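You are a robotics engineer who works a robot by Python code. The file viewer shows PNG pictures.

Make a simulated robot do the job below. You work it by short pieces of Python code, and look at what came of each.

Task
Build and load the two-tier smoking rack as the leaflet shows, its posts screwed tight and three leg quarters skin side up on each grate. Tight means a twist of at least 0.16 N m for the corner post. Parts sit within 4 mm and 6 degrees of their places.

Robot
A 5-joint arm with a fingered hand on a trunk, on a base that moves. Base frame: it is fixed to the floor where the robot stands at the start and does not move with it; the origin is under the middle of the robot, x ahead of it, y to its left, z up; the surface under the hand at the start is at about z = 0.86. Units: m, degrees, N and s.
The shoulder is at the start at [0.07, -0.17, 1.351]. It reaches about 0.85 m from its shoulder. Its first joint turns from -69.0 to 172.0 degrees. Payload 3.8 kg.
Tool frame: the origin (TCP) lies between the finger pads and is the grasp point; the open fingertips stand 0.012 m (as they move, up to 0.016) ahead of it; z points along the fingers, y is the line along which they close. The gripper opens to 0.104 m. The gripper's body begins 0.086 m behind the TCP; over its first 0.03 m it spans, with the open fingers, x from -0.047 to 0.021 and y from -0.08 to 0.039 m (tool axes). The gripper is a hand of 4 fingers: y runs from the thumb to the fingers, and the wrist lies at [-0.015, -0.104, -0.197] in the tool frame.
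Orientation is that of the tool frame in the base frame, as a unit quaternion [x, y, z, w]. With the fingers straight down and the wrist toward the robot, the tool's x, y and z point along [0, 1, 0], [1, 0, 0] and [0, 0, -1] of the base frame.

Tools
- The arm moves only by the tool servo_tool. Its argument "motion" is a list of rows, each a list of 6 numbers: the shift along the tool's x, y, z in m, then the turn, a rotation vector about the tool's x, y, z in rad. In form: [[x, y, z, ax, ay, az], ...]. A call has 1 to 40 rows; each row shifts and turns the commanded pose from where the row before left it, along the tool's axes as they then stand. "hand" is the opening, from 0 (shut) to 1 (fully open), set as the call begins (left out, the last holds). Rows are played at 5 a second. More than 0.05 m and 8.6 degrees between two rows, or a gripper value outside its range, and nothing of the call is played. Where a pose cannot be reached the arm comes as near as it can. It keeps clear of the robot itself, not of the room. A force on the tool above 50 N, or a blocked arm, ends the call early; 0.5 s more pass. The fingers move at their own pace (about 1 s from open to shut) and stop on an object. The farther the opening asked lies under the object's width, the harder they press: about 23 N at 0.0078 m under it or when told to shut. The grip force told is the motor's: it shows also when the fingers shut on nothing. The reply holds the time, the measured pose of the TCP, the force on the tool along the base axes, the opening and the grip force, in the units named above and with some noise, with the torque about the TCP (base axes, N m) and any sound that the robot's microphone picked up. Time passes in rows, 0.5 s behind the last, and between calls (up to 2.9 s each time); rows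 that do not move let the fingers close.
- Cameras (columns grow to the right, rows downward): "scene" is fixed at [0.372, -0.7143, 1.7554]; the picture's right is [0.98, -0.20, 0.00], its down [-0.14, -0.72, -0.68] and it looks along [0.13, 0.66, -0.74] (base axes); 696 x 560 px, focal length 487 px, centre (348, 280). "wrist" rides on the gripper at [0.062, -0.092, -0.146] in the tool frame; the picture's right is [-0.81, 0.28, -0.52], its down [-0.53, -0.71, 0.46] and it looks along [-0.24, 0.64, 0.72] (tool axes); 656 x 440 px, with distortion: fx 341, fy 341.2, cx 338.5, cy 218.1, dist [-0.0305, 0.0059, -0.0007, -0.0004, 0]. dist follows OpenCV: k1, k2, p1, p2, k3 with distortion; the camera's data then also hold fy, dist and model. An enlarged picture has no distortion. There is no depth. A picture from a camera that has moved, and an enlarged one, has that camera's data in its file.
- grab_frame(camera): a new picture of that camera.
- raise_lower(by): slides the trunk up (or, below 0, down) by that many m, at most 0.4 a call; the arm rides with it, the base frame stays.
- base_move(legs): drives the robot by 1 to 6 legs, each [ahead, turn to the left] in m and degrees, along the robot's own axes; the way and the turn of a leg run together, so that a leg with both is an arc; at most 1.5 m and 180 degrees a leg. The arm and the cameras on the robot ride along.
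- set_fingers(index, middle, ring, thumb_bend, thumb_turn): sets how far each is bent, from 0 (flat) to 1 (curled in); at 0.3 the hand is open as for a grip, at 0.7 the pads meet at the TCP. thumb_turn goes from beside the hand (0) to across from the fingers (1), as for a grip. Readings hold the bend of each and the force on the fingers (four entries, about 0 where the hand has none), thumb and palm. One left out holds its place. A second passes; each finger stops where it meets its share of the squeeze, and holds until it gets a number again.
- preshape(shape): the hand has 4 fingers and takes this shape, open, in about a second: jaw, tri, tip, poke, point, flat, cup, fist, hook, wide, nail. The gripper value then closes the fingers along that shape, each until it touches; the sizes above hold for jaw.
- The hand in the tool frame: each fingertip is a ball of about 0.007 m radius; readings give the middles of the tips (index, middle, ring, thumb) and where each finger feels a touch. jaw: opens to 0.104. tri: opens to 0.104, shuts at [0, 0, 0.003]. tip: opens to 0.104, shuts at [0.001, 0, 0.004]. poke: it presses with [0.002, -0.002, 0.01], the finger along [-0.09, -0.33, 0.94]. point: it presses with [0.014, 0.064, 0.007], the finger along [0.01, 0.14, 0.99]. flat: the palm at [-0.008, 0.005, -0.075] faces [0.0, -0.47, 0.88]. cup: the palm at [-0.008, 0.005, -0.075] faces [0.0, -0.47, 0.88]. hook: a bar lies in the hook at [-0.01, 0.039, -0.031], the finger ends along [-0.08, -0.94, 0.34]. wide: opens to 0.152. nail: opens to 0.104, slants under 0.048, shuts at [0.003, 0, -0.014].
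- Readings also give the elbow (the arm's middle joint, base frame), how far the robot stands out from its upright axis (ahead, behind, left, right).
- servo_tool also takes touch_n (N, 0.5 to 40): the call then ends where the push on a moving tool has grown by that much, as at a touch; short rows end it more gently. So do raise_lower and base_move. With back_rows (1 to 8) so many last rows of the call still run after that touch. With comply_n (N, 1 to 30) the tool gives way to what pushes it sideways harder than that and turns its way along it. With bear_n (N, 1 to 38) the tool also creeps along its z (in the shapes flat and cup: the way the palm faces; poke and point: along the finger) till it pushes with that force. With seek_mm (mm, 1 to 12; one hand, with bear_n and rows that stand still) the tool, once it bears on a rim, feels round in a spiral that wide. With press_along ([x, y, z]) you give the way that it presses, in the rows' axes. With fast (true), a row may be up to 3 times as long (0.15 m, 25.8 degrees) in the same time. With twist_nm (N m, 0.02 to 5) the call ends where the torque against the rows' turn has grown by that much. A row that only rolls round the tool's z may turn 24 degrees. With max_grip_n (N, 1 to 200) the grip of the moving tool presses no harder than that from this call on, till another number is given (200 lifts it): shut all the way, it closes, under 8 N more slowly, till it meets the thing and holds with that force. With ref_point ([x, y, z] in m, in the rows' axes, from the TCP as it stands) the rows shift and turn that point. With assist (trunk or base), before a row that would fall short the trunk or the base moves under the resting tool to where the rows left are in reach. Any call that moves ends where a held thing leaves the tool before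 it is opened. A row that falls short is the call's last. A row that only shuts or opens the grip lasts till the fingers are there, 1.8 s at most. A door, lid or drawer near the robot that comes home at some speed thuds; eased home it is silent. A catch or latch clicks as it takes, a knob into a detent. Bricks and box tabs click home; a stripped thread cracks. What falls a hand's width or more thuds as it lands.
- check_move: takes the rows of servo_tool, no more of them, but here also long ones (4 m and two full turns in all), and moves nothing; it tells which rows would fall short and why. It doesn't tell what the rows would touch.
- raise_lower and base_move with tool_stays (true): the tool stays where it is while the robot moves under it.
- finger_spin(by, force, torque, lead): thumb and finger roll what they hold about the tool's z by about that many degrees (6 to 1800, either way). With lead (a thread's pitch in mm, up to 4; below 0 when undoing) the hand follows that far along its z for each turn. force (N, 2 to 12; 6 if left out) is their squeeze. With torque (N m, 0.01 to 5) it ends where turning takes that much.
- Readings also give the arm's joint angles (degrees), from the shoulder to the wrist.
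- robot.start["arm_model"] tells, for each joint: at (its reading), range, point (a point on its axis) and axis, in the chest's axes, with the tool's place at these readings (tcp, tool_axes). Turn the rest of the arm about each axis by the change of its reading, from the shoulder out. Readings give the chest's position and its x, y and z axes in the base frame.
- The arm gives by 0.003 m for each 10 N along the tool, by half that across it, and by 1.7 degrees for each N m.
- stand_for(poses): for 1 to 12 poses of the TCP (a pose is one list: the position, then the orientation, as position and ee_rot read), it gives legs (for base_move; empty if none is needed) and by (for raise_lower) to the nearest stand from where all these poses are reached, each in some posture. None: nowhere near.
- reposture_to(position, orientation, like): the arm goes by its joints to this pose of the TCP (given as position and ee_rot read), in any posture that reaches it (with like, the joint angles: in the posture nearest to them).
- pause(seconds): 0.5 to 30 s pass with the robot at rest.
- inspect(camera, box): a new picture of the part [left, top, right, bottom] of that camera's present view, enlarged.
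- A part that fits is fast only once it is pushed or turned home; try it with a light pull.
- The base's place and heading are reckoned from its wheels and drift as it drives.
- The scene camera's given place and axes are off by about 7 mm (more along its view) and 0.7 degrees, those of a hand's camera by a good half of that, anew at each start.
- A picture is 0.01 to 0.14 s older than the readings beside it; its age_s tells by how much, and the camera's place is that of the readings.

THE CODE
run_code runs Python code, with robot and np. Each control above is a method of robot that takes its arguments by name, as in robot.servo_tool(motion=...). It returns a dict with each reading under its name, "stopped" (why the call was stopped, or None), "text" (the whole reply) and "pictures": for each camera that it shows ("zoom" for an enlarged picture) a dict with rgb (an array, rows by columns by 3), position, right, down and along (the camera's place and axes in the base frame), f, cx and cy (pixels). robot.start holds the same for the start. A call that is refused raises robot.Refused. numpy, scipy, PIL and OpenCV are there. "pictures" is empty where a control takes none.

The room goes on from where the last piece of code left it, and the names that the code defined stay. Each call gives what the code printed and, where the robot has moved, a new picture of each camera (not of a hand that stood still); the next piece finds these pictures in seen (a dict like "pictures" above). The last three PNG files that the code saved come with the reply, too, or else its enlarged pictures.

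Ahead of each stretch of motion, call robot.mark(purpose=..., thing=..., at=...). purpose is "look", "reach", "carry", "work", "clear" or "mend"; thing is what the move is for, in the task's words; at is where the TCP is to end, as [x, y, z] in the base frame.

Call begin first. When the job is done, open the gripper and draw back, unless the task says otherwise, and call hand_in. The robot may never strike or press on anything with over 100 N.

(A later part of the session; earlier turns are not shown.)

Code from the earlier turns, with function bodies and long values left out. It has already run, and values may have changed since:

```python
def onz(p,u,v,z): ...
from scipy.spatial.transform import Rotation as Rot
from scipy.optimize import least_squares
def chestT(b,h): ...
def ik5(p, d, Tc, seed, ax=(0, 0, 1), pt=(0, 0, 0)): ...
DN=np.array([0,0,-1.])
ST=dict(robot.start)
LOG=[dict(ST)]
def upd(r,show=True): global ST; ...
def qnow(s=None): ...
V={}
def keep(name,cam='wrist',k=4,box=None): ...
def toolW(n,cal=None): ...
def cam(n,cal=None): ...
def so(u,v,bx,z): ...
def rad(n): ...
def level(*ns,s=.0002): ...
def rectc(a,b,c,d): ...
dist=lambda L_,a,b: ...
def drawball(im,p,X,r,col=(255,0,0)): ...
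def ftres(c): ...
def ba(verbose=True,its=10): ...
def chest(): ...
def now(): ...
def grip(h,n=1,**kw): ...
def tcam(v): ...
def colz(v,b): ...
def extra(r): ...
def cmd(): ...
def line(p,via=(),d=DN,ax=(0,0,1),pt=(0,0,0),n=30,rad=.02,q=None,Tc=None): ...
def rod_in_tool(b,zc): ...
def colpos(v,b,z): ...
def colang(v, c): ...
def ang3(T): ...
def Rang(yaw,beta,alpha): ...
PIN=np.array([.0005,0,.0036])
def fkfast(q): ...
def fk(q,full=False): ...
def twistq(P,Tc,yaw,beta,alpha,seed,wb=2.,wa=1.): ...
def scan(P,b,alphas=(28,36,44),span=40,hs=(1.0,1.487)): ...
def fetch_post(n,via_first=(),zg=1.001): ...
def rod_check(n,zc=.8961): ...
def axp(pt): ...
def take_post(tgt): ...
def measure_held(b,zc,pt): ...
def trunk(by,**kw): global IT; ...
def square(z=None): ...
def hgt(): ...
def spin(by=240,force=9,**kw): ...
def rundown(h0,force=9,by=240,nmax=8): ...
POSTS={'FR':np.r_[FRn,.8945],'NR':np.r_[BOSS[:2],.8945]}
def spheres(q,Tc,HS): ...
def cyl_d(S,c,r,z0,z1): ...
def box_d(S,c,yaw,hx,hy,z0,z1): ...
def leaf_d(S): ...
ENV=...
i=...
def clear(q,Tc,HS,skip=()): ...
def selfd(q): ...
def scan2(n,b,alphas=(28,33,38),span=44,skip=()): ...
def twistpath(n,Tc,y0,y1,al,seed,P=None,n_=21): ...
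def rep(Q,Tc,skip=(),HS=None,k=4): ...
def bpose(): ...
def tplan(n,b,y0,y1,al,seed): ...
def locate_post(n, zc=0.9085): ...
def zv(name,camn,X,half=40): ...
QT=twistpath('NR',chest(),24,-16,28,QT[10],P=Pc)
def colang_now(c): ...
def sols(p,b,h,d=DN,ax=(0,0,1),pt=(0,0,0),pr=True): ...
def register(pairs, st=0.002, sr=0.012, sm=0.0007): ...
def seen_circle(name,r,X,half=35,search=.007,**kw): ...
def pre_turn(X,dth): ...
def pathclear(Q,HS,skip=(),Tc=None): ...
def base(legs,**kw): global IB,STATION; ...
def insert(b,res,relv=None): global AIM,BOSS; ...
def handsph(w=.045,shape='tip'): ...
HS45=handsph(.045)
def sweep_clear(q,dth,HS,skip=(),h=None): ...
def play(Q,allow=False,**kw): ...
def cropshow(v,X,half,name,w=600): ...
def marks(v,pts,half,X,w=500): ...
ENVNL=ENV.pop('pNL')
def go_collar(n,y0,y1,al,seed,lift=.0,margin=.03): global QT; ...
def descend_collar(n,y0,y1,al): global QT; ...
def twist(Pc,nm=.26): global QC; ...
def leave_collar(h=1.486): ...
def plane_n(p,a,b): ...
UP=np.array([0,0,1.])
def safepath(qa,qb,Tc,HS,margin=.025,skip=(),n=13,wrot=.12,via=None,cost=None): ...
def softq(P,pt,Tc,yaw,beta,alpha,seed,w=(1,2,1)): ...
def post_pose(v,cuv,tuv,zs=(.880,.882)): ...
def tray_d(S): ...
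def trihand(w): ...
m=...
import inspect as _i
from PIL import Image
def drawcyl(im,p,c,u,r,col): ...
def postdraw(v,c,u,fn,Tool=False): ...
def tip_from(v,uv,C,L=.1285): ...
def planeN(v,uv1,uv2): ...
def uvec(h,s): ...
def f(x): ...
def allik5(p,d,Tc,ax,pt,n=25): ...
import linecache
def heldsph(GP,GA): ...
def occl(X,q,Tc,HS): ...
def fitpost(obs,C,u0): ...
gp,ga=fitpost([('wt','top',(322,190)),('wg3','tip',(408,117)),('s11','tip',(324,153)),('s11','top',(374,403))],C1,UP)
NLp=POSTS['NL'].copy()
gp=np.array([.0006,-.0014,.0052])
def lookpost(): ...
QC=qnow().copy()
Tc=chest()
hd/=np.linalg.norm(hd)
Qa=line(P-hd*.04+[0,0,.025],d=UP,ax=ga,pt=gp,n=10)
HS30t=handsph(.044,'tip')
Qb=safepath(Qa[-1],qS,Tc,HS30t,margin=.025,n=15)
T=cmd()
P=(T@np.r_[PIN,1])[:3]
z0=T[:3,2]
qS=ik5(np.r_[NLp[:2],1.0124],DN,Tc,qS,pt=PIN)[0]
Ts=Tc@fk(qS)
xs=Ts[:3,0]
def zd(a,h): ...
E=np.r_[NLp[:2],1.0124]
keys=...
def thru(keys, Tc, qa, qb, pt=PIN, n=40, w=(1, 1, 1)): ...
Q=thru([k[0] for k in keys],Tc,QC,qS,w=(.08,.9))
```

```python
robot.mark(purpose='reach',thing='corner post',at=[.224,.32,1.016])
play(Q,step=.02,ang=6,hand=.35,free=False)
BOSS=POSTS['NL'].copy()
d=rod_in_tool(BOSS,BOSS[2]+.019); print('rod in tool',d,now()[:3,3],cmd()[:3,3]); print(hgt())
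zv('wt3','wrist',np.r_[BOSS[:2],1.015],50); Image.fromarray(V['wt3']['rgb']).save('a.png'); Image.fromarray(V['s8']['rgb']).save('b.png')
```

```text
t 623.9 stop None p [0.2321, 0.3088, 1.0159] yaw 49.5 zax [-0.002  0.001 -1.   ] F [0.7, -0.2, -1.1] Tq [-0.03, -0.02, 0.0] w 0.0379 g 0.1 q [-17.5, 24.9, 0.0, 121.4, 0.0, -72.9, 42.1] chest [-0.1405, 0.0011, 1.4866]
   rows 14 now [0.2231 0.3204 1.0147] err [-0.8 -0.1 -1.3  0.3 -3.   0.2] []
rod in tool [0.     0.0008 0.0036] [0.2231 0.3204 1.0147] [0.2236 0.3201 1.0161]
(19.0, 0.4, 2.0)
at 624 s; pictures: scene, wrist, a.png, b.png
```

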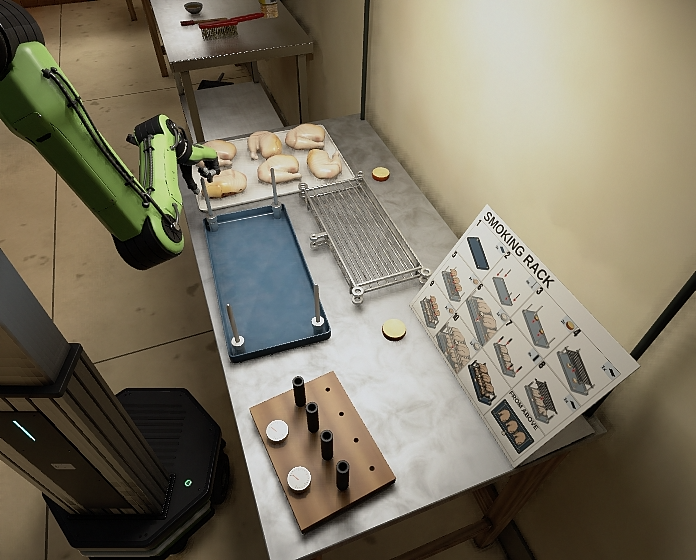

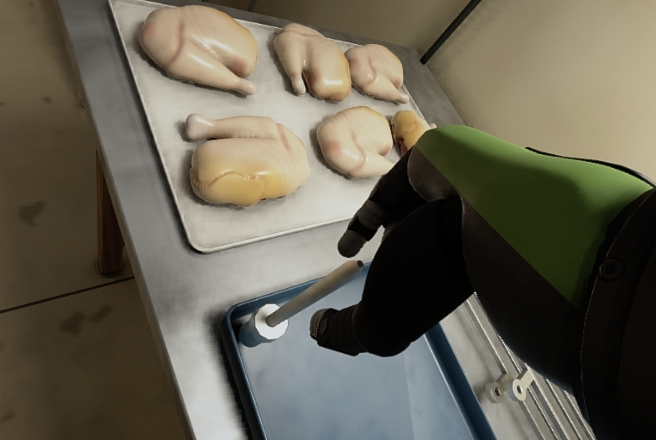

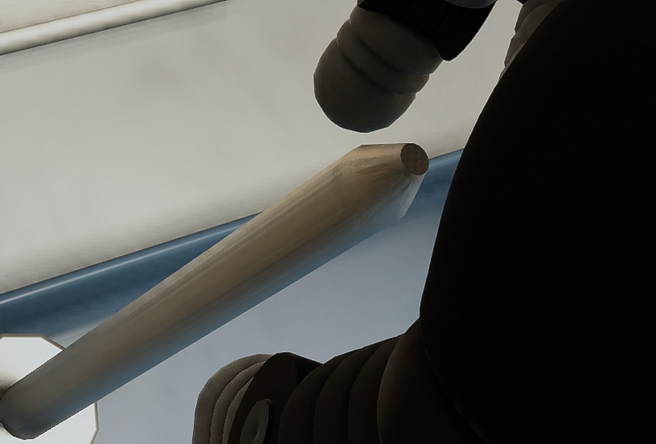

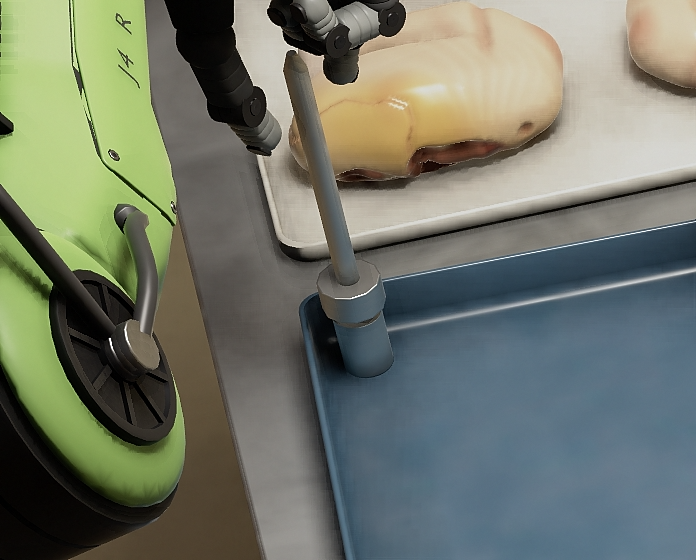

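```python
keep('w15','wrist',4,[90,0,450,260])
Tw=toolW('wt3'); X=onz(cam('wt3'),414,158,1.035); dt=(np.linalg.inv(Tw)@np.r_[X,1])[:3]; print('tip in tool',dt)
assert abs(dt[0]-.0005)<.0015
robot.mark(purpose='work',thing='corner post',at=now()[:3,3].tolist())
h=rundown(19.0,nmax=4); Image.new('RGB',(8,8)).save('a.png')
```

```text
tip in tool [ 0.0006  0.0002 -0.02  ]
632.7 ['mean force: [-0.01, -0.01, 0.08]', 'fingers rolled: 90.0', 'strokes: 2', 'stopped: it turns too hard, or the strokes slip, at about 0.05 N m'] (18.7, 0.3, 5.5) 0.0176 [0.2226 0.3203 1.0165]
640.0 ['mean force: [-0.08, 0.1, 0.12]', 'fingers rolled: 79.0', 'strokes: 2', 'stopped: it turns too hard, or the strokes slip, at about 0.04 N m'] (18.4, 0.1, 8.5) 0.0142 [0.2226 0.3203 1.0166]
657.0 ['mean force: [0.29, 0.17, -0.13]', 'fingers rolled: 247.0', 'strokes: 7'] (17.6, 0.3, 18.5) 0.014 [0.2225 0.3204 1.0167]
673.9 ['mean force: [1.0, 0.87, 0.09]', 'fingers rolled: 237.0', 'strokes: 7'] (16.6, 0.1, 17.5) 0.014 [0.2225 0.3205 1.0167]
at 674 s; pictures: scene, wrist, a.png
```

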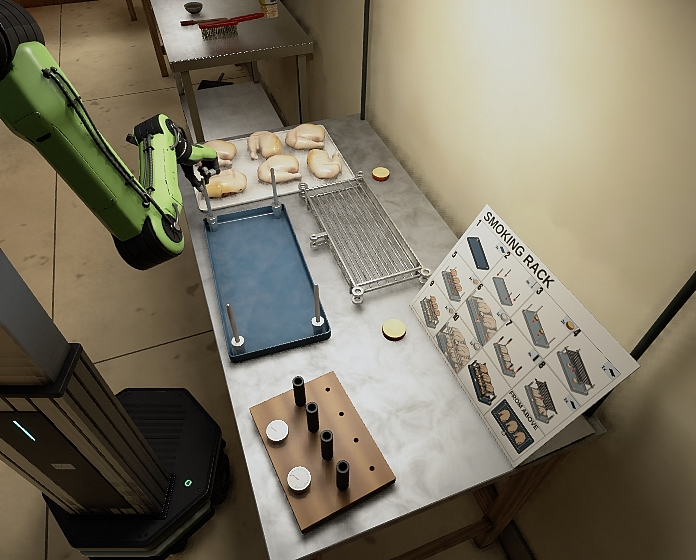

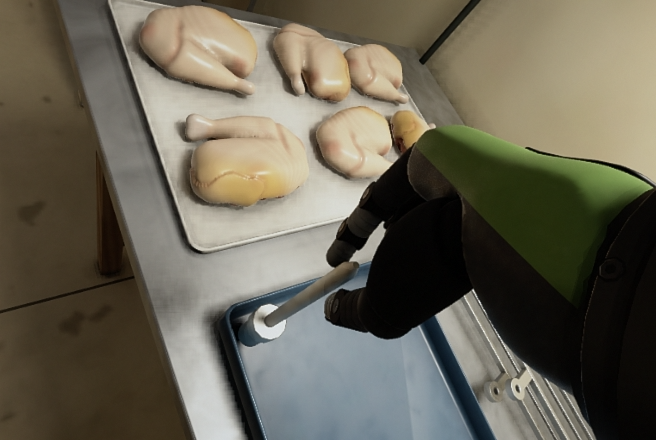

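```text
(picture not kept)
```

```python
h=rundown(16.6,nmax=7); Image.fromarray(V['s8']['rgb']).save('a.png')
```

```text
681.2 ['mean force: [1.46, 0.94, 0.21]', 'fingers rolled: 86.0', 'strokes: 2', 'stopped: it turns too hard, or the strokes slip, at about 0.04 N m'] (16.3, 0.1, 16.5) 0.0147 [0.2223 0.3197 1.0162]
698.2 ['mean force: [1.31, 1.25, 0.07]', 'fingers rolled: 240.0', 'strokes: 7'] (15.4, 0.2, 15.5) 0.012 [0.2225 0.3206 1.0168]
717.1 ['mean force: [0.98, 0.83, -0.03]', 'fingers rolled: 257.0', 'strokes: 8'] (14.7, 0.3, 19.0) 0.0072 [0.2225 0.3206 1.0168]
738.1 ['mean force: [0.57, 0.31, 0.11]', 'fingers rolled: 244.0', 'strokes: 9'] (14.1, 0.2, 21.0) 0.0119 [0.2228 0.3196 1.0153]
745.1 ['mean force: [1.34, 0.16, 0.11]', 'fingers rolled: 42.0', 'strokes: 2', 'stopped: it turns too hard, or the strokes slip, at about 0.10 N m'] (14.0, 0.3, 16.5) 0.0145 [0.2228 0.3195 1.0152]
seated
at 745 s; pictures: scene, wrist, a.png
```

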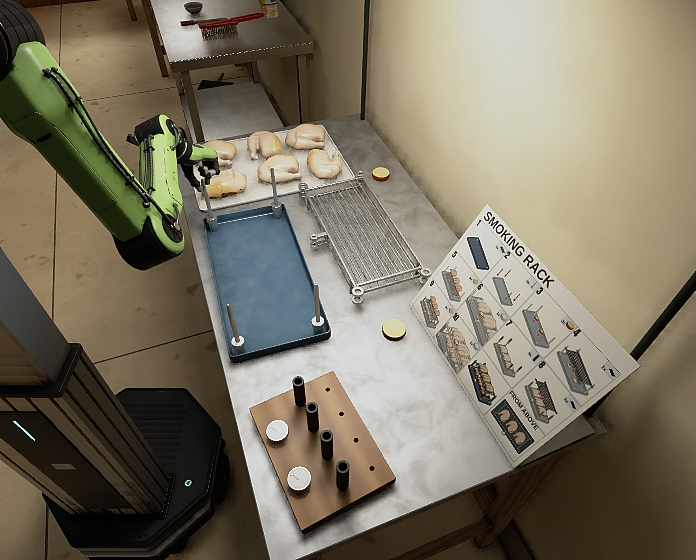

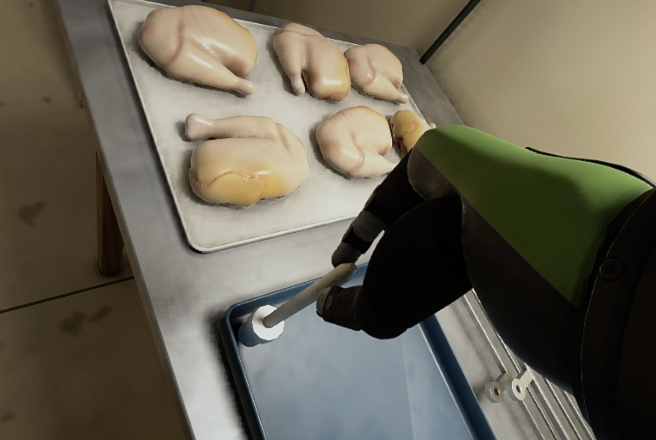

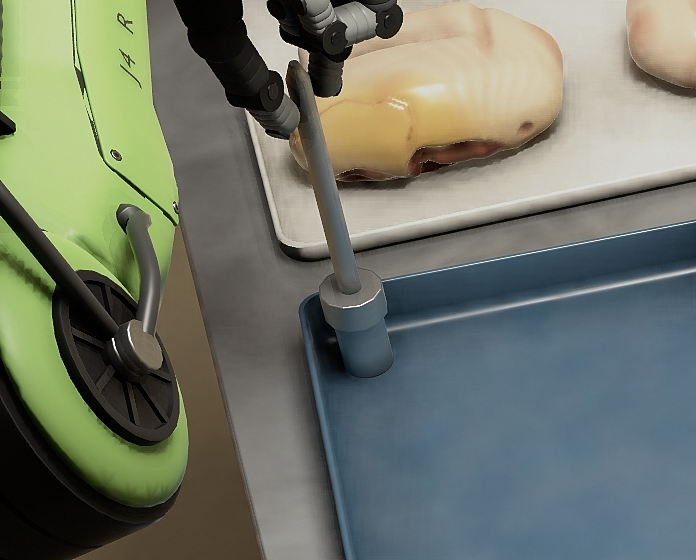

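```python
QC=qnow().copy()
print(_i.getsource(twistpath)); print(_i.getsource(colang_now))
for n in('NL','FL'):
    print(n)
    for o in scan2(n,bpose(),alphas=(28,33,38),span=36,skip=('tray','c'+n,'p'+n))[:6]: print('   ',o)
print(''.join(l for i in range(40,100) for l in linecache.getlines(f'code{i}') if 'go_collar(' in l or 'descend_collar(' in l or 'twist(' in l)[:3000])
```

```text
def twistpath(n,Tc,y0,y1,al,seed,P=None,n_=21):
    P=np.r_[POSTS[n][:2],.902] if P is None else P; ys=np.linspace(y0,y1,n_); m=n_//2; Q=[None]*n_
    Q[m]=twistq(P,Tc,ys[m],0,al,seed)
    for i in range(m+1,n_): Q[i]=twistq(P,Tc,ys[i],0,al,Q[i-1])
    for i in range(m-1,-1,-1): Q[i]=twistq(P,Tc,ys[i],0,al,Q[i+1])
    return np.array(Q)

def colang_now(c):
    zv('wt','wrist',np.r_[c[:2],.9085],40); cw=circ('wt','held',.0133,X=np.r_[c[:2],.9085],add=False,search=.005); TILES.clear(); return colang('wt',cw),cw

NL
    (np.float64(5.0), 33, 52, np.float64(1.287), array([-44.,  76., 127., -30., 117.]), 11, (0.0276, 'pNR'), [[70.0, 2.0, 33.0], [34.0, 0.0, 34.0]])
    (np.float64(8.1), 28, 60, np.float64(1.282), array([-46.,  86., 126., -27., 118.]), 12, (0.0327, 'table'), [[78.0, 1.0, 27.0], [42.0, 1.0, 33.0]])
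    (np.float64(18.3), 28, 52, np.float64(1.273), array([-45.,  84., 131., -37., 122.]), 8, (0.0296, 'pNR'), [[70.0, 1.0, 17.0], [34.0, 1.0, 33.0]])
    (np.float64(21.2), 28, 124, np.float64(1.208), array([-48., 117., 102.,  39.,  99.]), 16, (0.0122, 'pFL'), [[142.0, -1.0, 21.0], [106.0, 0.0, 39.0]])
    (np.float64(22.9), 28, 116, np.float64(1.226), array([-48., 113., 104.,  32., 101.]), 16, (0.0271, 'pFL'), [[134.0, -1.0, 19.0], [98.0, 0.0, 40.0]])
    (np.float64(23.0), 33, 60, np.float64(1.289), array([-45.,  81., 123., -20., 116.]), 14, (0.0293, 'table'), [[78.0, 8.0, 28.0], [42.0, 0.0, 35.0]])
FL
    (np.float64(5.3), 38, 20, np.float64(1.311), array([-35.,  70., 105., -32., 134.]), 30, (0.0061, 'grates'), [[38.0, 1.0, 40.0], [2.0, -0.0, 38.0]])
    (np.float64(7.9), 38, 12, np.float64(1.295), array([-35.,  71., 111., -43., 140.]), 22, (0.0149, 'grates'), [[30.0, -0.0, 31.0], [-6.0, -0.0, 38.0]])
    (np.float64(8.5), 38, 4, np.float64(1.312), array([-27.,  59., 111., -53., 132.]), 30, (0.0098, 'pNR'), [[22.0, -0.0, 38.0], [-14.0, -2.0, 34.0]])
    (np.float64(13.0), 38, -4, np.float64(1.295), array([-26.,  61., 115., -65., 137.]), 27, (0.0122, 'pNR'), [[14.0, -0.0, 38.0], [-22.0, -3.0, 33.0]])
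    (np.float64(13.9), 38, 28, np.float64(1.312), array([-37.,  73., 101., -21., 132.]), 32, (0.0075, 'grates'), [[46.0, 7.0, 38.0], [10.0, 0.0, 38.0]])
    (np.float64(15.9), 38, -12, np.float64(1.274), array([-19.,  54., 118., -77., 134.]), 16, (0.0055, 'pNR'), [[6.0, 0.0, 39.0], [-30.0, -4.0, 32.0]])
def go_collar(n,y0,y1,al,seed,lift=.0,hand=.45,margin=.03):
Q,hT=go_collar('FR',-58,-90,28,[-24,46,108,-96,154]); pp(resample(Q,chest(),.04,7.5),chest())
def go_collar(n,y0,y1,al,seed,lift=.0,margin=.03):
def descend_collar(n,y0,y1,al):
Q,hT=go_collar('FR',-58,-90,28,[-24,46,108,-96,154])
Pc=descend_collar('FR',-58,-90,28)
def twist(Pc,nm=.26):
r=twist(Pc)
at 745 s; pictures: none, as the robot has not moved
```

```python
ENV['cNL']=ENV.get('cNL',None) or (lambda S:np.full(len(S),1.))
Q,hT=go_collar('NL',72,34,32,[-44,78,127,-29,117],lift=.035); Tc=chest(); rep(Q,Tc,k=8)
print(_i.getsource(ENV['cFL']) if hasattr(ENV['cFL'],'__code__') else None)
```

```text
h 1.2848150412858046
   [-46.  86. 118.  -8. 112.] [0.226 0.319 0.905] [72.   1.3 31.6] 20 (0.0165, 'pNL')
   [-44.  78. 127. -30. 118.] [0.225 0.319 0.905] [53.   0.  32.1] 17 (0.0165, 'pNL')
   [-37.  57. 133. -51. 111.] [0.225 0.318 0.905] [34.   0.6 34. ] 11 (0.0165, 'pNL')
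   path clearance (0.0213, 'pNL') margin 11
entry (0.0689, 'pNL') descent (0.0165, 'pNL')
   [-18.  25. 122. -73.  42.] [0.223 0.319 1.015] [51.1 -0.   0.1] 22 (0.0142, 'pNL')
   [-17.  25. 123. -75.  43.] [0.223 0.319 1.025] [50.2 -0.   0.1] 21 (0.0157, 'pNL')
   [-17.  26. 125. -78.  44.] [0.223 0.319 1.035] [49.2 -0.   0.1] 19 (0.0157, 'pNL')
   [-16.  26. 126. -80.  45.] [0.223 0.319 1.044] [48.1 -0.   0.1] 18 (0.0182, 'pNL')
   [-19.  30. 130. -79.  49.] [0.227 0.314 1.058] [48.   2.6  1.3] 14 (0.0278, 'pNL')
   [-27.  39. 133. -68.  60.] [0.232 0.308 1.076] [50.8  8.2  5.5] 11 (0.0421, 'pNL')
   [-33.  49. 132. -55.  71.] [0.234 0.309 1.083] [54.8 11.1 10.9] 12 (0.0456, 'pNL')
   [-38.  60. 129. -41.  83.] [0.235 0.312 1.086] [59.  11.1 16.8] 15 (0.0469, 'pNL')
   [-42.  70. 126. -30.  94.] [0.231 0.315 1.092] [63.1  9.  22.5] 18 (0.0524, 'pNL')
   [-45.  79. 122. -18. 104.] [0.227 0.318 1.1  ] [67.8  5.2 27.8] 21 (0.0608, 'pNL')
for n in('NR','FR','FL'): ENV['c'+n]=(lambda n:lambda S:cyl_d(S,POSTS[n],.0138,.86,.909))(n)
at 745 s; pictures: none, as the robot has not moved
```

```python
ENV['cNL']=lambda S:cyl_d(S,POSTS['NL'],.0138,.86,.909)
robot.mark(purpose='reach',thing='corner post',at=[.226,.319,.905])
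play(Q,hand=.45)
Pc=descend_collar('NL',72,34,32); QC=qnow().copy()
```

```text
t 747.5 stop None p [0.2361, 0.3087, 1.1072] yaw 70.3 zax [-0.49   0.191 -0.85 ] F [-0.2, -0.2, 0.3] Tq [-0.03, 0.06, 0.0] w 0.0464 g 0.1 q [-46.5, 87.2, 0.0, 118.0, 0.0, -8.0, 112.9] chest [-0.1417, -0.0006, 1.485]
   rows 10 now [0.2264 0.3202 1.1069] err [ 0.1 -1.1  1.  -5.4 -0.9 -4.3] []
collar in tool [-0.1014 -0.0032  0.1712] world [0.2228 0.3212 0.908 ] was [0.2233 0.3201 0.8946]
lateral [-0.0007  0.0008]
t 750.3 stop None p [0.2365, 0.3089, 0.9045] yaw 70.6 zax [-0.489  0.19  -0.851] F [0.6, 0.5, -0.6] Tq [0.01, 0.01, 0.01] w 0.0464 g 0.0 q [-46.4, 87.2, 0.0, 118.0, 0.0, -7.7, 112.7] chest [-0.141, -0.0011, 1.2844]
   trunk []
collar in tool [ 0.0035 -0.0003 -0.0009] world [0.2229 0.3209 0.9087] was [0.2233 0.3201 0.8946]
[-0.0006  0.0007  0.0001] [-46.5  86.8 118.1  -8.1 112.4] [-46.1  85.8 118.3  -8.3 111.2]
at 750 s; pictures: scene, wrist, t.png
```

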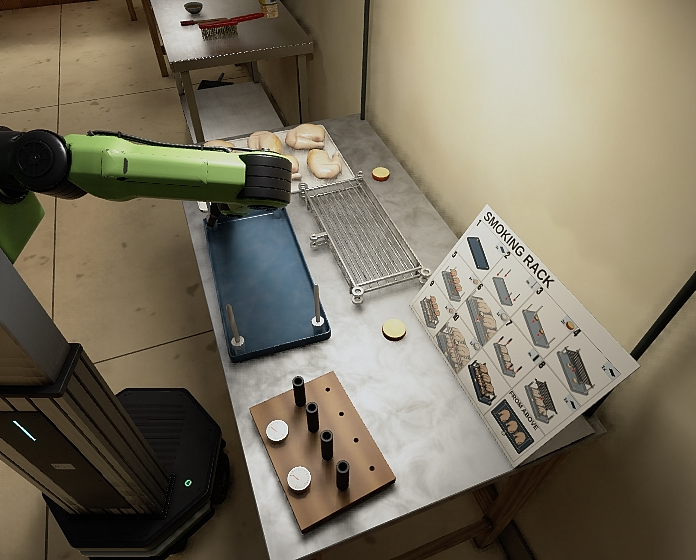

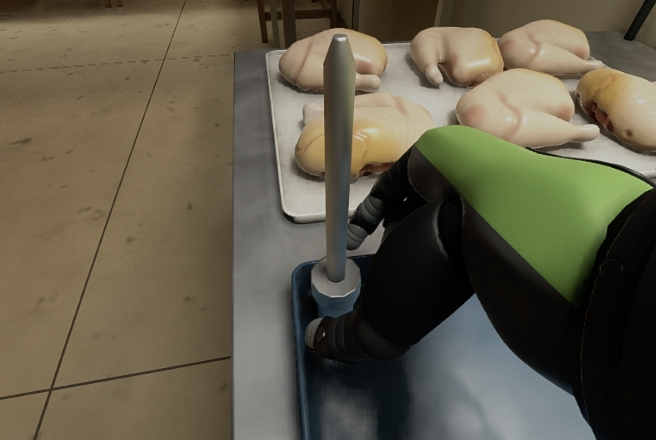

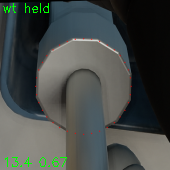

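```python
r=twist(Pc)
```

```text
t 751.8 stop None p [0.2364, 0.3078, 0.9045] yaw 70.2 zax [-0.483  0.203 -0.852] F [1.2, 1.2, -0.2] Tq [-0.03, 0.01, -0.04] w 0.0232 g 10.9 q [-46.2, 85.5, 0.0, 118.1, 0.0, -8.4, 111.0] chest [-0.1395, 0.0007, 1.2857]
   rows 5 now [0.2265 0.319  0.9037] err [ 2.   0.7 -0.1  1.2  2.5 -3.5] ['mean force: [0.57, 0.23, 0.26]', 'touch: [[0.0014, 0.0148, 0.0054], -, -, [0.0009, -0.0117, 0.0046]]']
[6.6, 0.0, 0.0, 0.0, 5.0, 0.0] [[0.0005, 0.0203, 0.0037], [-0.009, -0.0044, -0.0467], [-0.0246, -0.0069, -0.0564], [0.0006, -0.0177, 0.0025]]
t 757.6 stop stopped in row 18: the torque grew by the amount asked; the commanded pose is now the measured one p [0.2388, 0.3037, 0.9019] yaw 38.3 zax [-0.342  0.443 -0.828] F [6.2, -9.9, -0.4] Tq [0.07, -0.16, 0.11] w 0.0209 g 23.3 q [-40.2, 64.2, 0.0, 130.6, 0.0, -42.8, 113.9] chest [-0.1388, -0.0017, 1.2859]
   rows 20 now [0.2268 0.3167 0.9016] err [  4.9  -0.5  -1.3 -62.3   0.7  82.7] ['touch: [[0.0032, 0.0125, 0.0046], -, -, [0.0055, -0.0145, 0.0025]]', 'stopped in row 18: the torque grew by the amount asked; the commanded pose is now the measured one']
[19.9, 0.1, 0.0, 0.0, 23.6, 0.1] hand turned -31.9 collar 17.0 23.5
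at 758 s; pictures: scene, wrist, 739_zoom.png, 742_zoom.png
```

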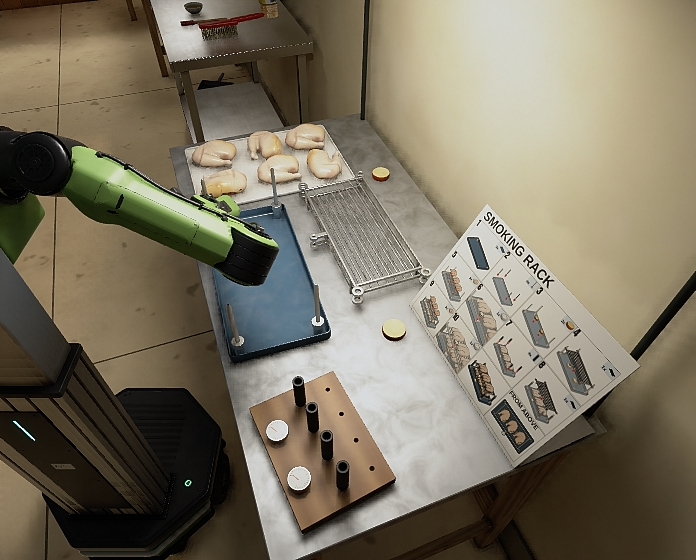

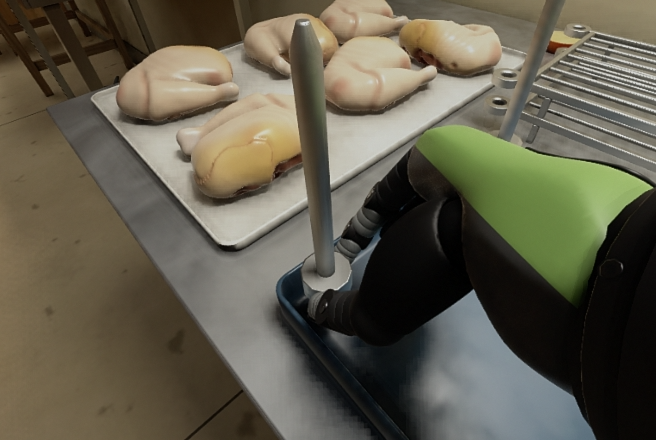

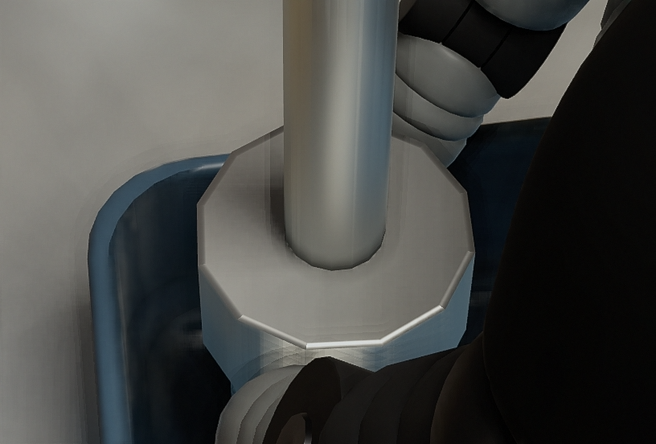

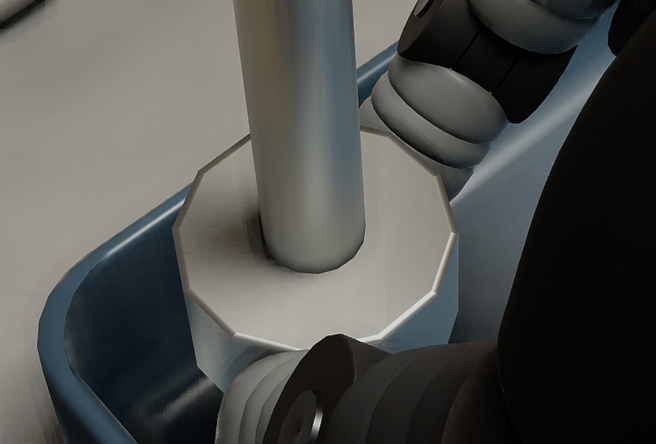

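```python
for L in LOG:
    if L.get('stopped') and 'torque grew' in L['stopped']: print(L['clock'],L['force'],L['wrist_torque'],L['stopped'][:20])
b=bpose(); hF,QF=tplan('FL',b,34,-2,37,np.array([-35,70,108,-37,137.])); print(hF); rep(QF,chestT(b,hF),skip=('tray','cFL'),k=5)
print([clear(QC,chestT(b,h),HS45,('tray','cNL')) for h in np.linspace(1.286,1.45,5)])
```

```text
347.5 [0.7, 0.9, 0.4] [-0.01, -0.01, 0.19] stopped in row 12: t
757.6 [6.2, -9.9, -0.4] [0.07, -0.16, 0.11] stopped in row 18: t
1.2953442900302006
   [-45.  89. 104. -23. 140.] [0.399 0.339 0.905] [34.  -0.  28.6] 21 (0.0149, 'grates')
   [-41.  82. 107. -30. 142.] [0.399 0.338 0.905] [25.  -0.4 33.7] 25 (0.0162, 'grates')
   [-37.  74. 110. -39. 141.] [0.399 0.338 0.905] [16.  0. 37.] 29 (0.0165, 'pFL')
   [-31.  66. 112. -50. 138.] [0.398 0.338 0.905] [ 7.   0.4 38.6] 32 (0.0165, 'pFL')
   [-25.  58. 114. -62. 133.] [0.398 0.338 0.905] [-2.   0.3 38. ] 30 (0.0165, 'pFL')
[(0.0161, 'pNL'), (0.0161, 'pNL'), (0.0161, 'pNL'), (0.0161, 'pNL'), (0.0334, 'pNL')]
at 758 s; pictures: none, as the robot has not moved
```

```python
def meantq(n=8):
    A_=[]
    for i in range(n):
        r=robot.inspect(camera='wrist',box=[300,250,360,290]); A_.append(r['force']+r['wrist_torque'])
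    A_=np.array(A_); print(r['clock'],A_.mean(0).round(3),A_.std(0).round(3)); return A_.mean(0)
m=meantq(10); Image.new('RGB',(8,8)).save('a.png')
X=locate_post('NL'); rr=X-now()[:3,3]; rr[2]=0; print(rr,'about post',m[5]-np.cross(rr,m[:3])[2])
i=[k for k,L in enumerate(LOG) if 340<L['clock']<420]
for k in i: print(LOG[k]['clock'],LOG[k]['force'],LOG[k]['wrist_torque'],LOG[k]['stopped'],LOG[k]['width'])
```

```text
Traceback (most recent call last):
  File "code140", line 6, in <module>
    m=meantq(10); Image.new('RGB',(8,8)).save('a.png')
  File "code140", line 4, in meantq
    r=robot.inspect(camera='wrist',box=[300,250,360,290]); A_.append(r['force']+r['wrist_torque'])
                                                                     ~^^^^^^^^^
KeyError: 'force'
at 758 s; pictures: 744_zoom.png
```

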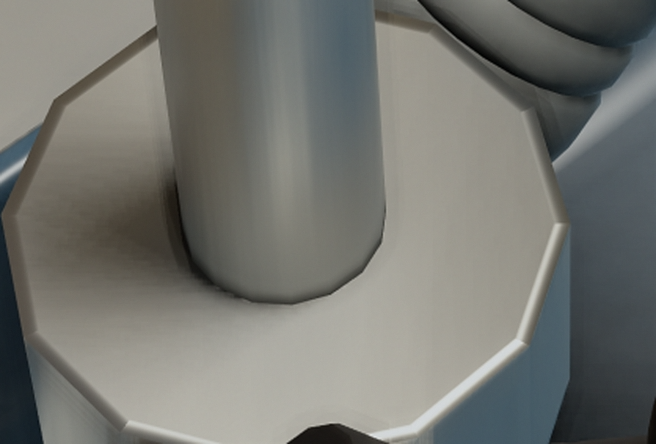

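```python
def meantq(n=5):
    A_=[]
    for i in range(n):
        r=upd(robot.pause(seconds=.5),False); A_.append(r['force']+r['wrist_torque'])
    A_=np.array(A_); print(r['clock'],A_.mean(0).round(3),A_.std(0).round(3),extra(r)); return A_.mean(0)
m=meantq(4)
X=locate_post('NL'); rr=X-now()[:3,3]; rr[2]=0; print(rr,'about post',m[5]-np.cross(rr,m[:3])[2])
i=[k for k,L in enumerate(LOG) if 335<L['clock']<375]
for k in i: print(LOG[k]['clock'],LOG[k]['force'],LOG[k]['wrist_torque'],LOG[k]['stopped'],LOG[k]['width'])
```

```text
759.7 [ 5.075 -9.725  0.175  0.053 -0.12   0.145] [0.46  0.769 0.904 0.018 0.012 0.022] ['mean force: [5.13, -9.35, 0.28]', 'touch: [[0.0007, 0.0128, 0.0041], -, -, [0.0034, -0.0138, 0.0035]]']
collar in tool [ 0.0083 -0.0009 -0.0011] world [0.222  0.3213 0.9083] was [0.2233 0.3201 0.8946]
[-0.0047  0.0042  0.    ] about post 0.12060462628801119
341.4 [-0.2, -0.7, -0.7] [0.03, -0.02, 0.0] None 0.0451
342.7 [1.3, 1.2, -0.4] [0.06, -0.02, -0.01] None 0.0208
347.5 [0.7, 0.9, 0.4] [-0.01, -0.01, 0.19] stopped in row 12: the torque grew by the amount asked; the commanded pose is now the measured one 0.019
349.0 [1.2, 1.2, 0.4] [0.0, -0.01, 0.27] None 0.0189
349.5 [1.2, -0.1, 1.0] [0.0, 0.01, 0.26] None 0.0189
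351.4 [0.2, 0.4, 0.4] [0.02, -0.03, -0.01] None 0.0476
354.1 [-0.2, -0.3, -0.1] [-0.01, -0.03, 0.03] None 0.0476
358.2 [-0.4, 0.8, 0.7] [-0.04, 0.01, 0.01] None 0.0298
359.0 [0.1, -0.3, 0.0] [0.01, -0.01, 0.02] None 0.0218
360.6 [-0.1, 1.4, 0.5] [0.03, -0.02, 0.01] None 0.0113
366.1 [0.1, 0.4, -1.9] [-0.03, -0.01, -0.01] None 0.0112
368.1 [0.2, 0.6, -1.1] [-0.01, 0.01, -0.01] None 0.0112
369.9 [-0.3, -0.1, -0.9] [-0.01, 0.03, 0.02] None 0.0103
372.1 [-0.2, 0.2, -1.8] [-0.02, 0.04, -0.01] stopped in row 8: the force on the tool changed by as much as was asked; the commanded pose now lies on the row's line, as far along as the tool got 0.0104
373.4 [-2.1, 0.4, 0.5] [0.01, -0.01, -0.01] None 0.0104
374.1 [-1.2, 0.3, 1.2] [0.01, -0.03, 0.04] None 0.0105
at 760 s; pictures: scene, wrist, t.png
```

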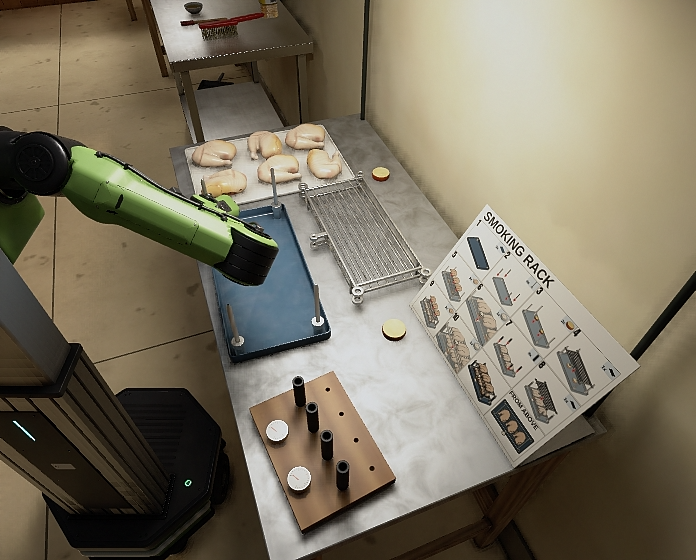

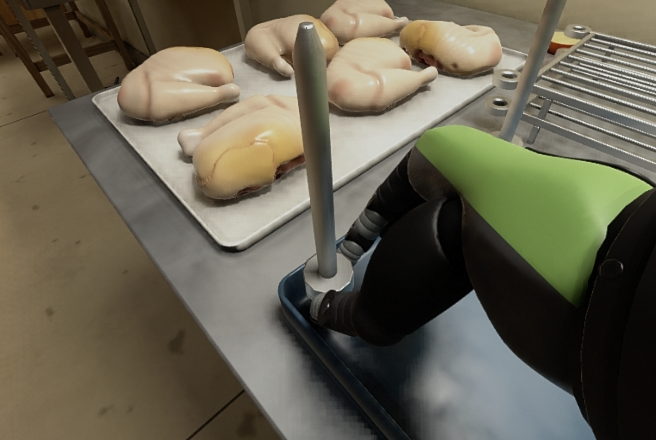

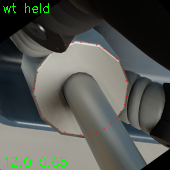

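```python
robot.mark(purpose='work',thing='corner post',at=[.226,.319,.905])
grip(.38,1); QC=qnow().copy()
Xc=locate_post('NL'); Xc[2]=.902; Tc=chest()
Qr=twistpath('NL',Tc,ang3(now())[0],64,32,QT[10],P=Xc)
play(np.vstack([[QC],Qr[4:]]),ang=6,free=False,hold=1)
Xc=locate_post('NL'); Xc[2]=.902; print(Xc-(now()@np.r_[PIN,1])[:3],Xc-(cmd()@np.r_[PIN,1])[:3])
```

```text
t 761.5 stop None p [0.2373, 0.3058, 0.9025] yaw 38.2 zax [-0.343  0.446 -0.827] F [-0.5, 0.7, 0.3] Tq [-0.01, 0.02, 0.01] w 0.0405 g 0.0 q [-40.1, 64.3, 0.0, 130.6, 0.0, -42.8, 114.0] chest [-0.1387, -0.0, 1.2854]
    [0.0, 0.0, 0.0, 0.0, 0.3, 0.0] [[-0.0008, 0.0275, 0.0042], [-0.0084, -0.0037, -0.0479], [-0.0255, -0.0068, -0.0562], [-0.0011, -0.0277, 0.003]] ['mean force: [1.04, -2.34, 0.67]']
collar in tool [ 0.007  -0.0011 -0.0019] world [0.2234 0.3201 0.9082] was [0.2233 0.3201 0.8946]
t 763.1 stop None p [0.2338, 0.3089, 0.9056] yaw 62.4 zax [-0.464  0.239 -0.853] F [-0.2, -0.4, -0.9] Tq [0.01, 0.02, 0.02] w 0.0405 g 0.1 q [-46.2, 84.9, 0.0, 122.3, 0.0, -17.8, 116.4] chest [-0.1386, -0.0, 1.285]
   rows 7 now [0.2238 0.3196 0.906 ] err [-2.1  0.3  0.1 -0.6 -3.8  2.2] []
collar in tool [ 0.0018  0.0007 -0.0016] world [0.2235 0.3206 0.9083] was [0.2233 0.3201 0.8946]
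[ 0.0018 -0.0001 -0.0012] [-0.      0.0005  0.0001]
at 763 s; pictures: scene, wrist, t.png
```

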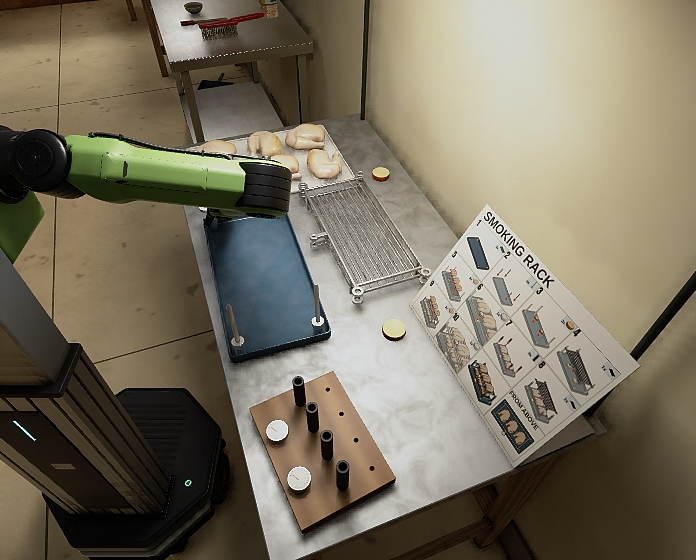

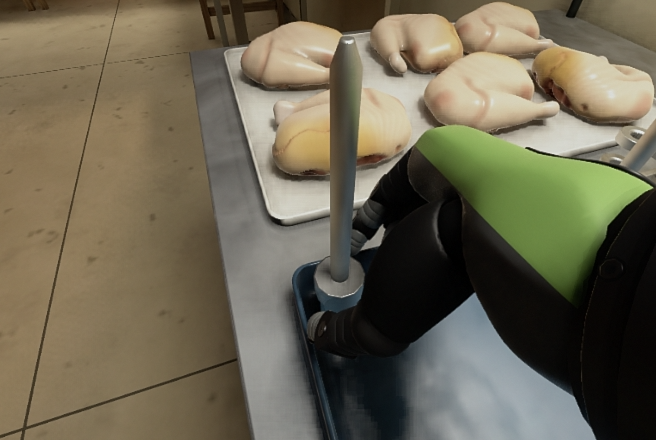

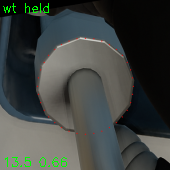

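```python
def twist2(Xc,y1,al,nm=.25,lead=.002,ang=1.3):
    global QC
    Tc=chest(); y0=ang3(cmd())[0]; Q=[QC]
    for y in np.linspace(y0,y1,25)[1:]:
        hd=np.array([-np.sin(np.radians(y)),np.cos(np.radians(y)),0]); Q.append(twistq(Xc+hd*lead*min(1,abs(y-y0)/7),Tc,y,0,al,Q[-1]))
    a0=colang_now(Xc)[0]; r=play(np.array(Q),ang=ang,ease=False,twist_nm=nm,free=False)
    if r['stopped']: QC=qnow().copy()
    a1,cw=colang_now(Xc); print(ST['finger forces'],'hand turned',round(ang3(now())[0]-y0,1),'collar',a0,a1)
    m=meantq(2); rr=cw-now()[:3,3]; rr[2]=0; print(rr,'about post',m[5]-np.cross(rr,m[:3])[2]); Image.new('RGB',(8,8)).save('a.png')
grip(0,2,max_grip_n=200); print(ST['grasp_force'])
assert ST['grasp_force']>20
twist2(Xc,38,32)
```

```text
t 765.0 stop None p [0.2336, 0.3094, 0.9055] yaw 62.5 zax [-0.467  0.239 -0.851] F [-1.1, 1.3, -0.7] Tq [0.01, 0.01, 0.03] w 0.0215 g 23.0 q [-46.2, 84.8, 0.0, 122.3, 0.0, -17.8, 116.4] chest [-0.1386, 0.0005, 1.2849]
    [20.8, 0.0, 0.1, 0.0, 20.1, 0.0] [[-0.0003, 0.0193, 0.0041], [-0.0077, -0.0025, -0.0537], [-0.0246, -0.0064, -0.0619], [0.0003, -0.0178, 0.0031]] ['mean force: [-0.28, 0.82, 0.04]', 'touch: [[-0.0007, 0.0157, 0.0041], -, -, [-0.0005, -0.0134, 0.0013]]']
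23.0
t 768.7 stop stopped in row 13: the torque grew by the amount asked; the commanded pose is now the measured one p [0.2323, 0.3088, 0.9055] yaw 49.1 zax [-0.424  0.374 -0.825] F [-1.1, 0.4, -0.7] Tq [-0.02, 0.05, 0.26] w 0.0216 g 23.6 q [-43.1, 73.4, 0.0, 127.0, 0.0, -30.3, 116.2] chest [-0.1413, -0.0002, 1.2863]
   rows 21 now [0.222  0.3203 0.905 ] err [  -1.4    1.    -0.5 -133.1    5.   177.9] ['touch: [[-0.0006, 0.0165, 0.0043], -, -, [-0.0014, -0.0118, 0.0018]]', 'stopped in row 13: the torque grew by the amount asked; the commanded pose is now the measured one']
[23.5, 0.0, 0.0, 0.0, 23.0, 0.0] hand turned -13.3 collar 23.0 24.0
769.8 [ 0.35  -0.35  -0.25   0.005  0.025  0.3  ] [0.15  0.35  0.35  0.005 0.005 0.01 ] ['mean force: [0.31, 0.18, 0.37]', 'touch: [[-0.0018, 0.0165, 0.0048], -, -, [-0.0024, -0.0123, 0.0021]]']
[0.0004 0.0005 0.    ] about post 0.30033809332812045
at 770 s; pictures: scene, wrist, a.png
```

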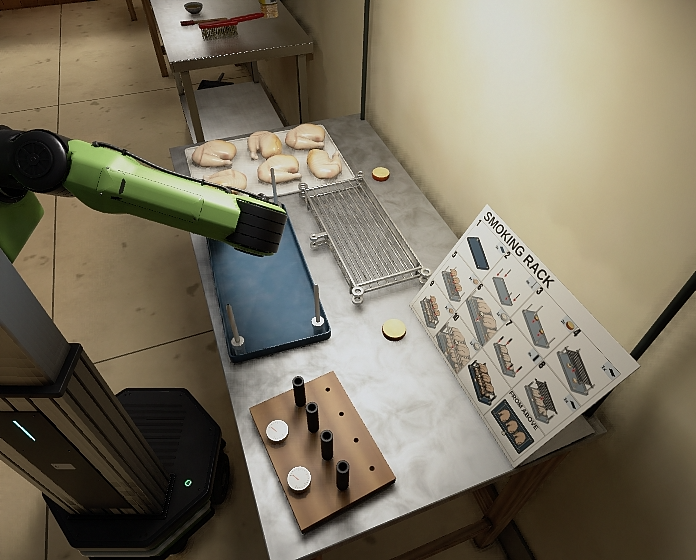

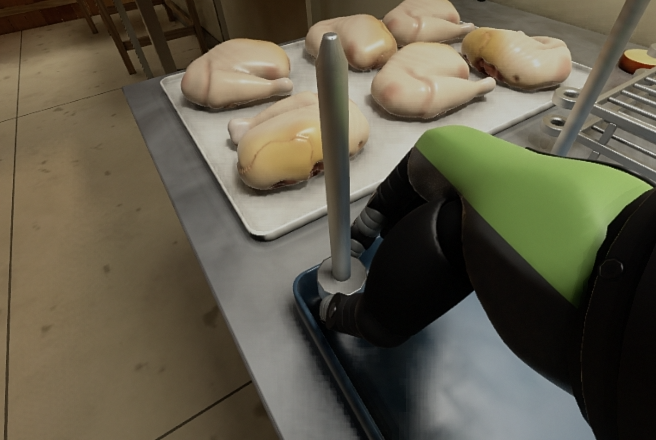

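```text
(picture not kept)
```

```python
Tc=chest(); PF=np.r_[POSTS['FL'][:2],.902]
for y0,y1,al in[(26,-10,36),(22,-14,37),(30,-6,35)]:
    QF=twistpath('FL',Tc,y0,y1,al,QF[10]); print(y0,y1); rep(QF,Tc,skip=('tray','cFL'),k=5)
```

```text
26 -10
   [-45.  90. 110. -36. 146.] [0.399 0.339 0.905] [26.   2.2 27.7] 21 (0.0161, 'pFL')
   [-41.  82. 111. -40. 147.] [0.399 0.338 0.905] [17.  -0.1 35.1] 25 (0.0165, 'pFL')
   [-34.  71. 114. -50. 142.] [0.398 0.338 0.905] [ 8.   0.5 38.5] 30 (0.0165, 'pFL')
   [-27.  61. 116. -62. 136.] [0.398 0.338 0.904] [-1.   0.8 38.7] 28 (0.0165, 'pFL')
   [-19.  53. 117. -75. 130.] [0.398 0.338 0.905] [-10.    0.2  36.5] 27 (0.0077, 'pNR')
22 -14
   [-44.  88. 110. -37. 148.] [0.399 0.338 0.905] [22.   0.6 31.2] 22 (0.0165, 'pFL')
   [-38.  77. 112. -43. 145.] [0.399 0.338 0.905] [13.   0.  37.1] 27 (0.0165, 'pFL')
   [-31.  67. 115. -54. 140.] [0.398 0.338 0.904] [ 4.   0.5 39.1] 29 (0.0165, 'pFL')
   [-24.  58. 116. -67. 134.] [0.398 0.338 0.905] [-5.   0.4 38.3] 28 (0.0165, 'pFL')
   [-16.  50. 116. -80. 129.] [0.397 0.338 0.905] [-14.   -0.7  35.7] 28 (0.0015, 'pNR')
30 -6
   [-46.  92. 110. -36. 142.] [0.399 0.339 0.905] [30.   3.8 24.4] 20 (0.0122, 'pFL')
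   [-44.  87. 110. -37. 149.] [0.399 0.338 0.905] [21.   0.2 32. ] 22 (0.0165, 'pFL')
   [-37.  75. 113. -45. 144.] [0.399 0.338 0.905] [12.   0.4 37.3] 28 (0.0165, 'pFL')
   [-30.  65. 115. -56. 138.] [0.398 0.338 0.904] [ 3.   0.9 38.7] 29 (0.0165, 'pFL')
   [-22.  56. 116. -69. 132.] [0.398 0.338 0.905] [-6.   0.9 37.3] 28 (0.0165, 'pFL')
at 770 s; pictures: none, as the robot has not moved
```

```python
Tc=chestT(bpose(),1.30)
QF=twistpath('FL',Tc,28,-8,37,QF[10]); rep(QF,Tc,skip=('tray','cFL'),k=5)
def backoff(q,Tc,d=.05,up=.012,n=8):
    T=Tc@fk(q); P=(T@np.r_[PIN,1])[:3]; y,be,a=ang3(T); hd=np.array([-np.sin(np.radians(y)),np.cos(np.radians(y)),0]); Qe=[q]
    for s in np.linspace(0,1,n)[1:]: Qe.append(softq(P-hd*d*s+[0,0,up*s],PIN,Tc,y,be,a,Qe[-1],w=(1,1,1)))
    return np.array(Qe)
Qa=backoff(QC,Tc,.035,.008); Qc=backoff(QF[0],Tc,.045,.015)[::-1]
Qb=safepath(Qa[-1],Qc[0],Tc,HS45,margin=.018,n=13)
Q=np.vstack([Qa,Qb[1:],Qc[1:]]); rep(Q,Tc,k=4)
```

```text
[-40.  80. 104. -25. 138.] [0.399 0.338 0.905] [28.  -0.4 34.7] 26 (0.0137, 'grates')
   [-37.  74. 108. -35. 139.] [0.399 0.338 0.905] [19.  -0.  36.9] 29 (0.0165, 'pFL')
   [-32.  67. 111. -46. 137.] [0.398 0.338 0.905] [10.   0.3 38.3] 33 (0.0165, 'pFL')
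   [-26.  59. 113. -58. 133.] [0.398 0.338 0.905] [ 1.   0.3 38.1] 31 (0.0165, 'pFL')
   [-20.  52. 114. -71. 129.] [0.398 0.338 0.905] [-8.  -0.4 36.2] 30 (0.0142, 'pNR')
   path clearance (0.0174, 'cFL') margin 9
   [-43.  73. 127. -30. 116.] [0.222 0.32  0.92 ] [50.7  0.4 34.5] 17 (0.0091, 'cNL')
   [-46.  83. 132. -43. 124.] [0.237 0.308 0.924] [46.1 -0.9 26.3] 12 (0.0159, 'cNL')
   [-47.  84. 134. -52. 126.] [0.252 0.298 0.928] [41.6  0.8 21.5] 10 (0.0232, 'cNL')
   [-47.  85. 133. -54. 128.] [0.265 0.298 0.926] [38.7  1.4 20.8] 11 (0.0247, 'cNL')
   [-47.  85. 132. -55. 130.] [0.279 0.298 0.925] [35.9  2.1 20.3] 12 (0.0297, 'cNL')
   [-47.  86. 131. -57. 132.] [0.293 0.298 0.923] [33.1  2.8 20. ] 13 (0.0375, 'cNL')
   [-47.  86. 130. -58. 134.] [0.306 0.297 0.922] [30.3  3.5 19.7] 14 (0.0354, 'pFL')
   [-47.  86. 129. -59. 135.] [0.32  0.296 0.921] [27.5  4.3 19.5] 15 (0.0258, 'pFL')
   [-47.  86. 128. -60. 137.] [0.334 0.295 0.921] [24.9  5.1 19.5] 16 (0.0195, 'pFL')
   [-48.  87. 126. -61. 139.] [0.348 0.294 0.92 ] [22.4  6.  19.5] 18 (0.018, 'pFL')
   [-48.  87. 125. -61. 141.] [0.362 0.294 0.92 ] [20.1  6.9 19.7] 18 (0.0178, 'cFL')
   [-48.  88. 123. -61. 143.] [0.377 0.294 0.92 ] [18.1  7.7 20.1] 18 (0.018, 'cFL')
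   [-48.  88. 121. -61. 145.] [0.391 0.295 0.92 ] [16.3  8.3 20.6] 18 (0.0224, 'cFL')
   [-48.  89. 119. -60. 146.] [0.405 0.297 0.92 ] [14.7  8.8 21.3] 18 (0.0263, 'tray')
   [-48.  89. 117. -58. 148.] [0.419 0.299 0.92 ] [13.3  9.1 22.1] 18 (0.026, 'cFL')
   [-46.  88. 111. -43. 146.] [0.408 0.322 0.911] [20.1  3.  26.9] 20 (0.0115, 'cFL')
at 770 s; pictures: none, as the robot has not moved
```

```python
robot.mark(purpose='clear',thing='corner post',at=[.237,.308,.924])
grip(.45,1); trunk(1.30-chest()[2,3])
robot.mark(purpose='reach',thing='corner post',at=[.399,.338,.905])
Q[0]=QC; play(Q,step=.025,ang=6,free=False,hold=1)
Xc=locate_post('FL'); Xc[2]=.902; print(Xc-(now()@np.r_[PIN,1])[:3],Xc-(cmd()@np.r_[PIN,1])[:3])
```

```text
t 771.1 stop None p [0.2325, 0.3089, 0.9056] yaw 48.4 zax [-0.42   0.38  -0.824] F [0.0, -0.1, -0.8] Tq [-0.03, 0.0, -0.03] w 0.0456 g 0.0 q [-42.9, 72.8, 0.0, 127.2, 0.0, -30.9, 116.0] chest [-0.1413, -0.0003, 1.2863]
    [0.1, 0.1, 0.1, 0.0, 0.0, 0.0] [[-0.0005, 0.0298, 0.0037], [-0.0091, -0.0041, -0.0489], [-0.0245, -0.0067, -0.0561], [0.0004, -0.031, 0.0027]] ['mean force: [-0.03, -0.22, 0.31]']
t 772.1 stop None p [0.2331, 0.31, 0.919] yaw 48.4 zax [-0.42   0.38  -0.824] F [0.0, 0.4, 1.1] Tq [-0.03, -0.03, -0.02] w 0.0457 g 0.1 q [-42.9, 72.8, 0.0, 127.0, 0.0, -30.8, 116.0] chest [-0.1405, -0.0005, 1.3008]
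   trunk []
t 775.8 stop None p [0.4092, 0.3224, 0.9044] yaw 26.1 zax [-0.259  0.507 -0.822] F [0.0, -0.8, -0.4] Tq [-0.02, -0.01, 0.03] w 0.0457 g 0.1 q [-40.5, 80.0, 0.0, 104.4, 0.0, -25.0, 138.6] chest [-0.1408, -0.0005, 1.3011]
   rows 16 now [0.3991 0.3375 0.9046] err [ 1.2  0.3  0.   2.2  1.3 -6.2] []
collar in tool [ 0.0051  0.0004 -0.001 ] world [0.3979 0.3409 0.9084] was [0.398  0.3406 0.8945]
[-0.0001  0.0012  0.    ] [ 0.0001  0.0002 -0.0008]
at 776 s; pictures: scene, wrist, t.png
```

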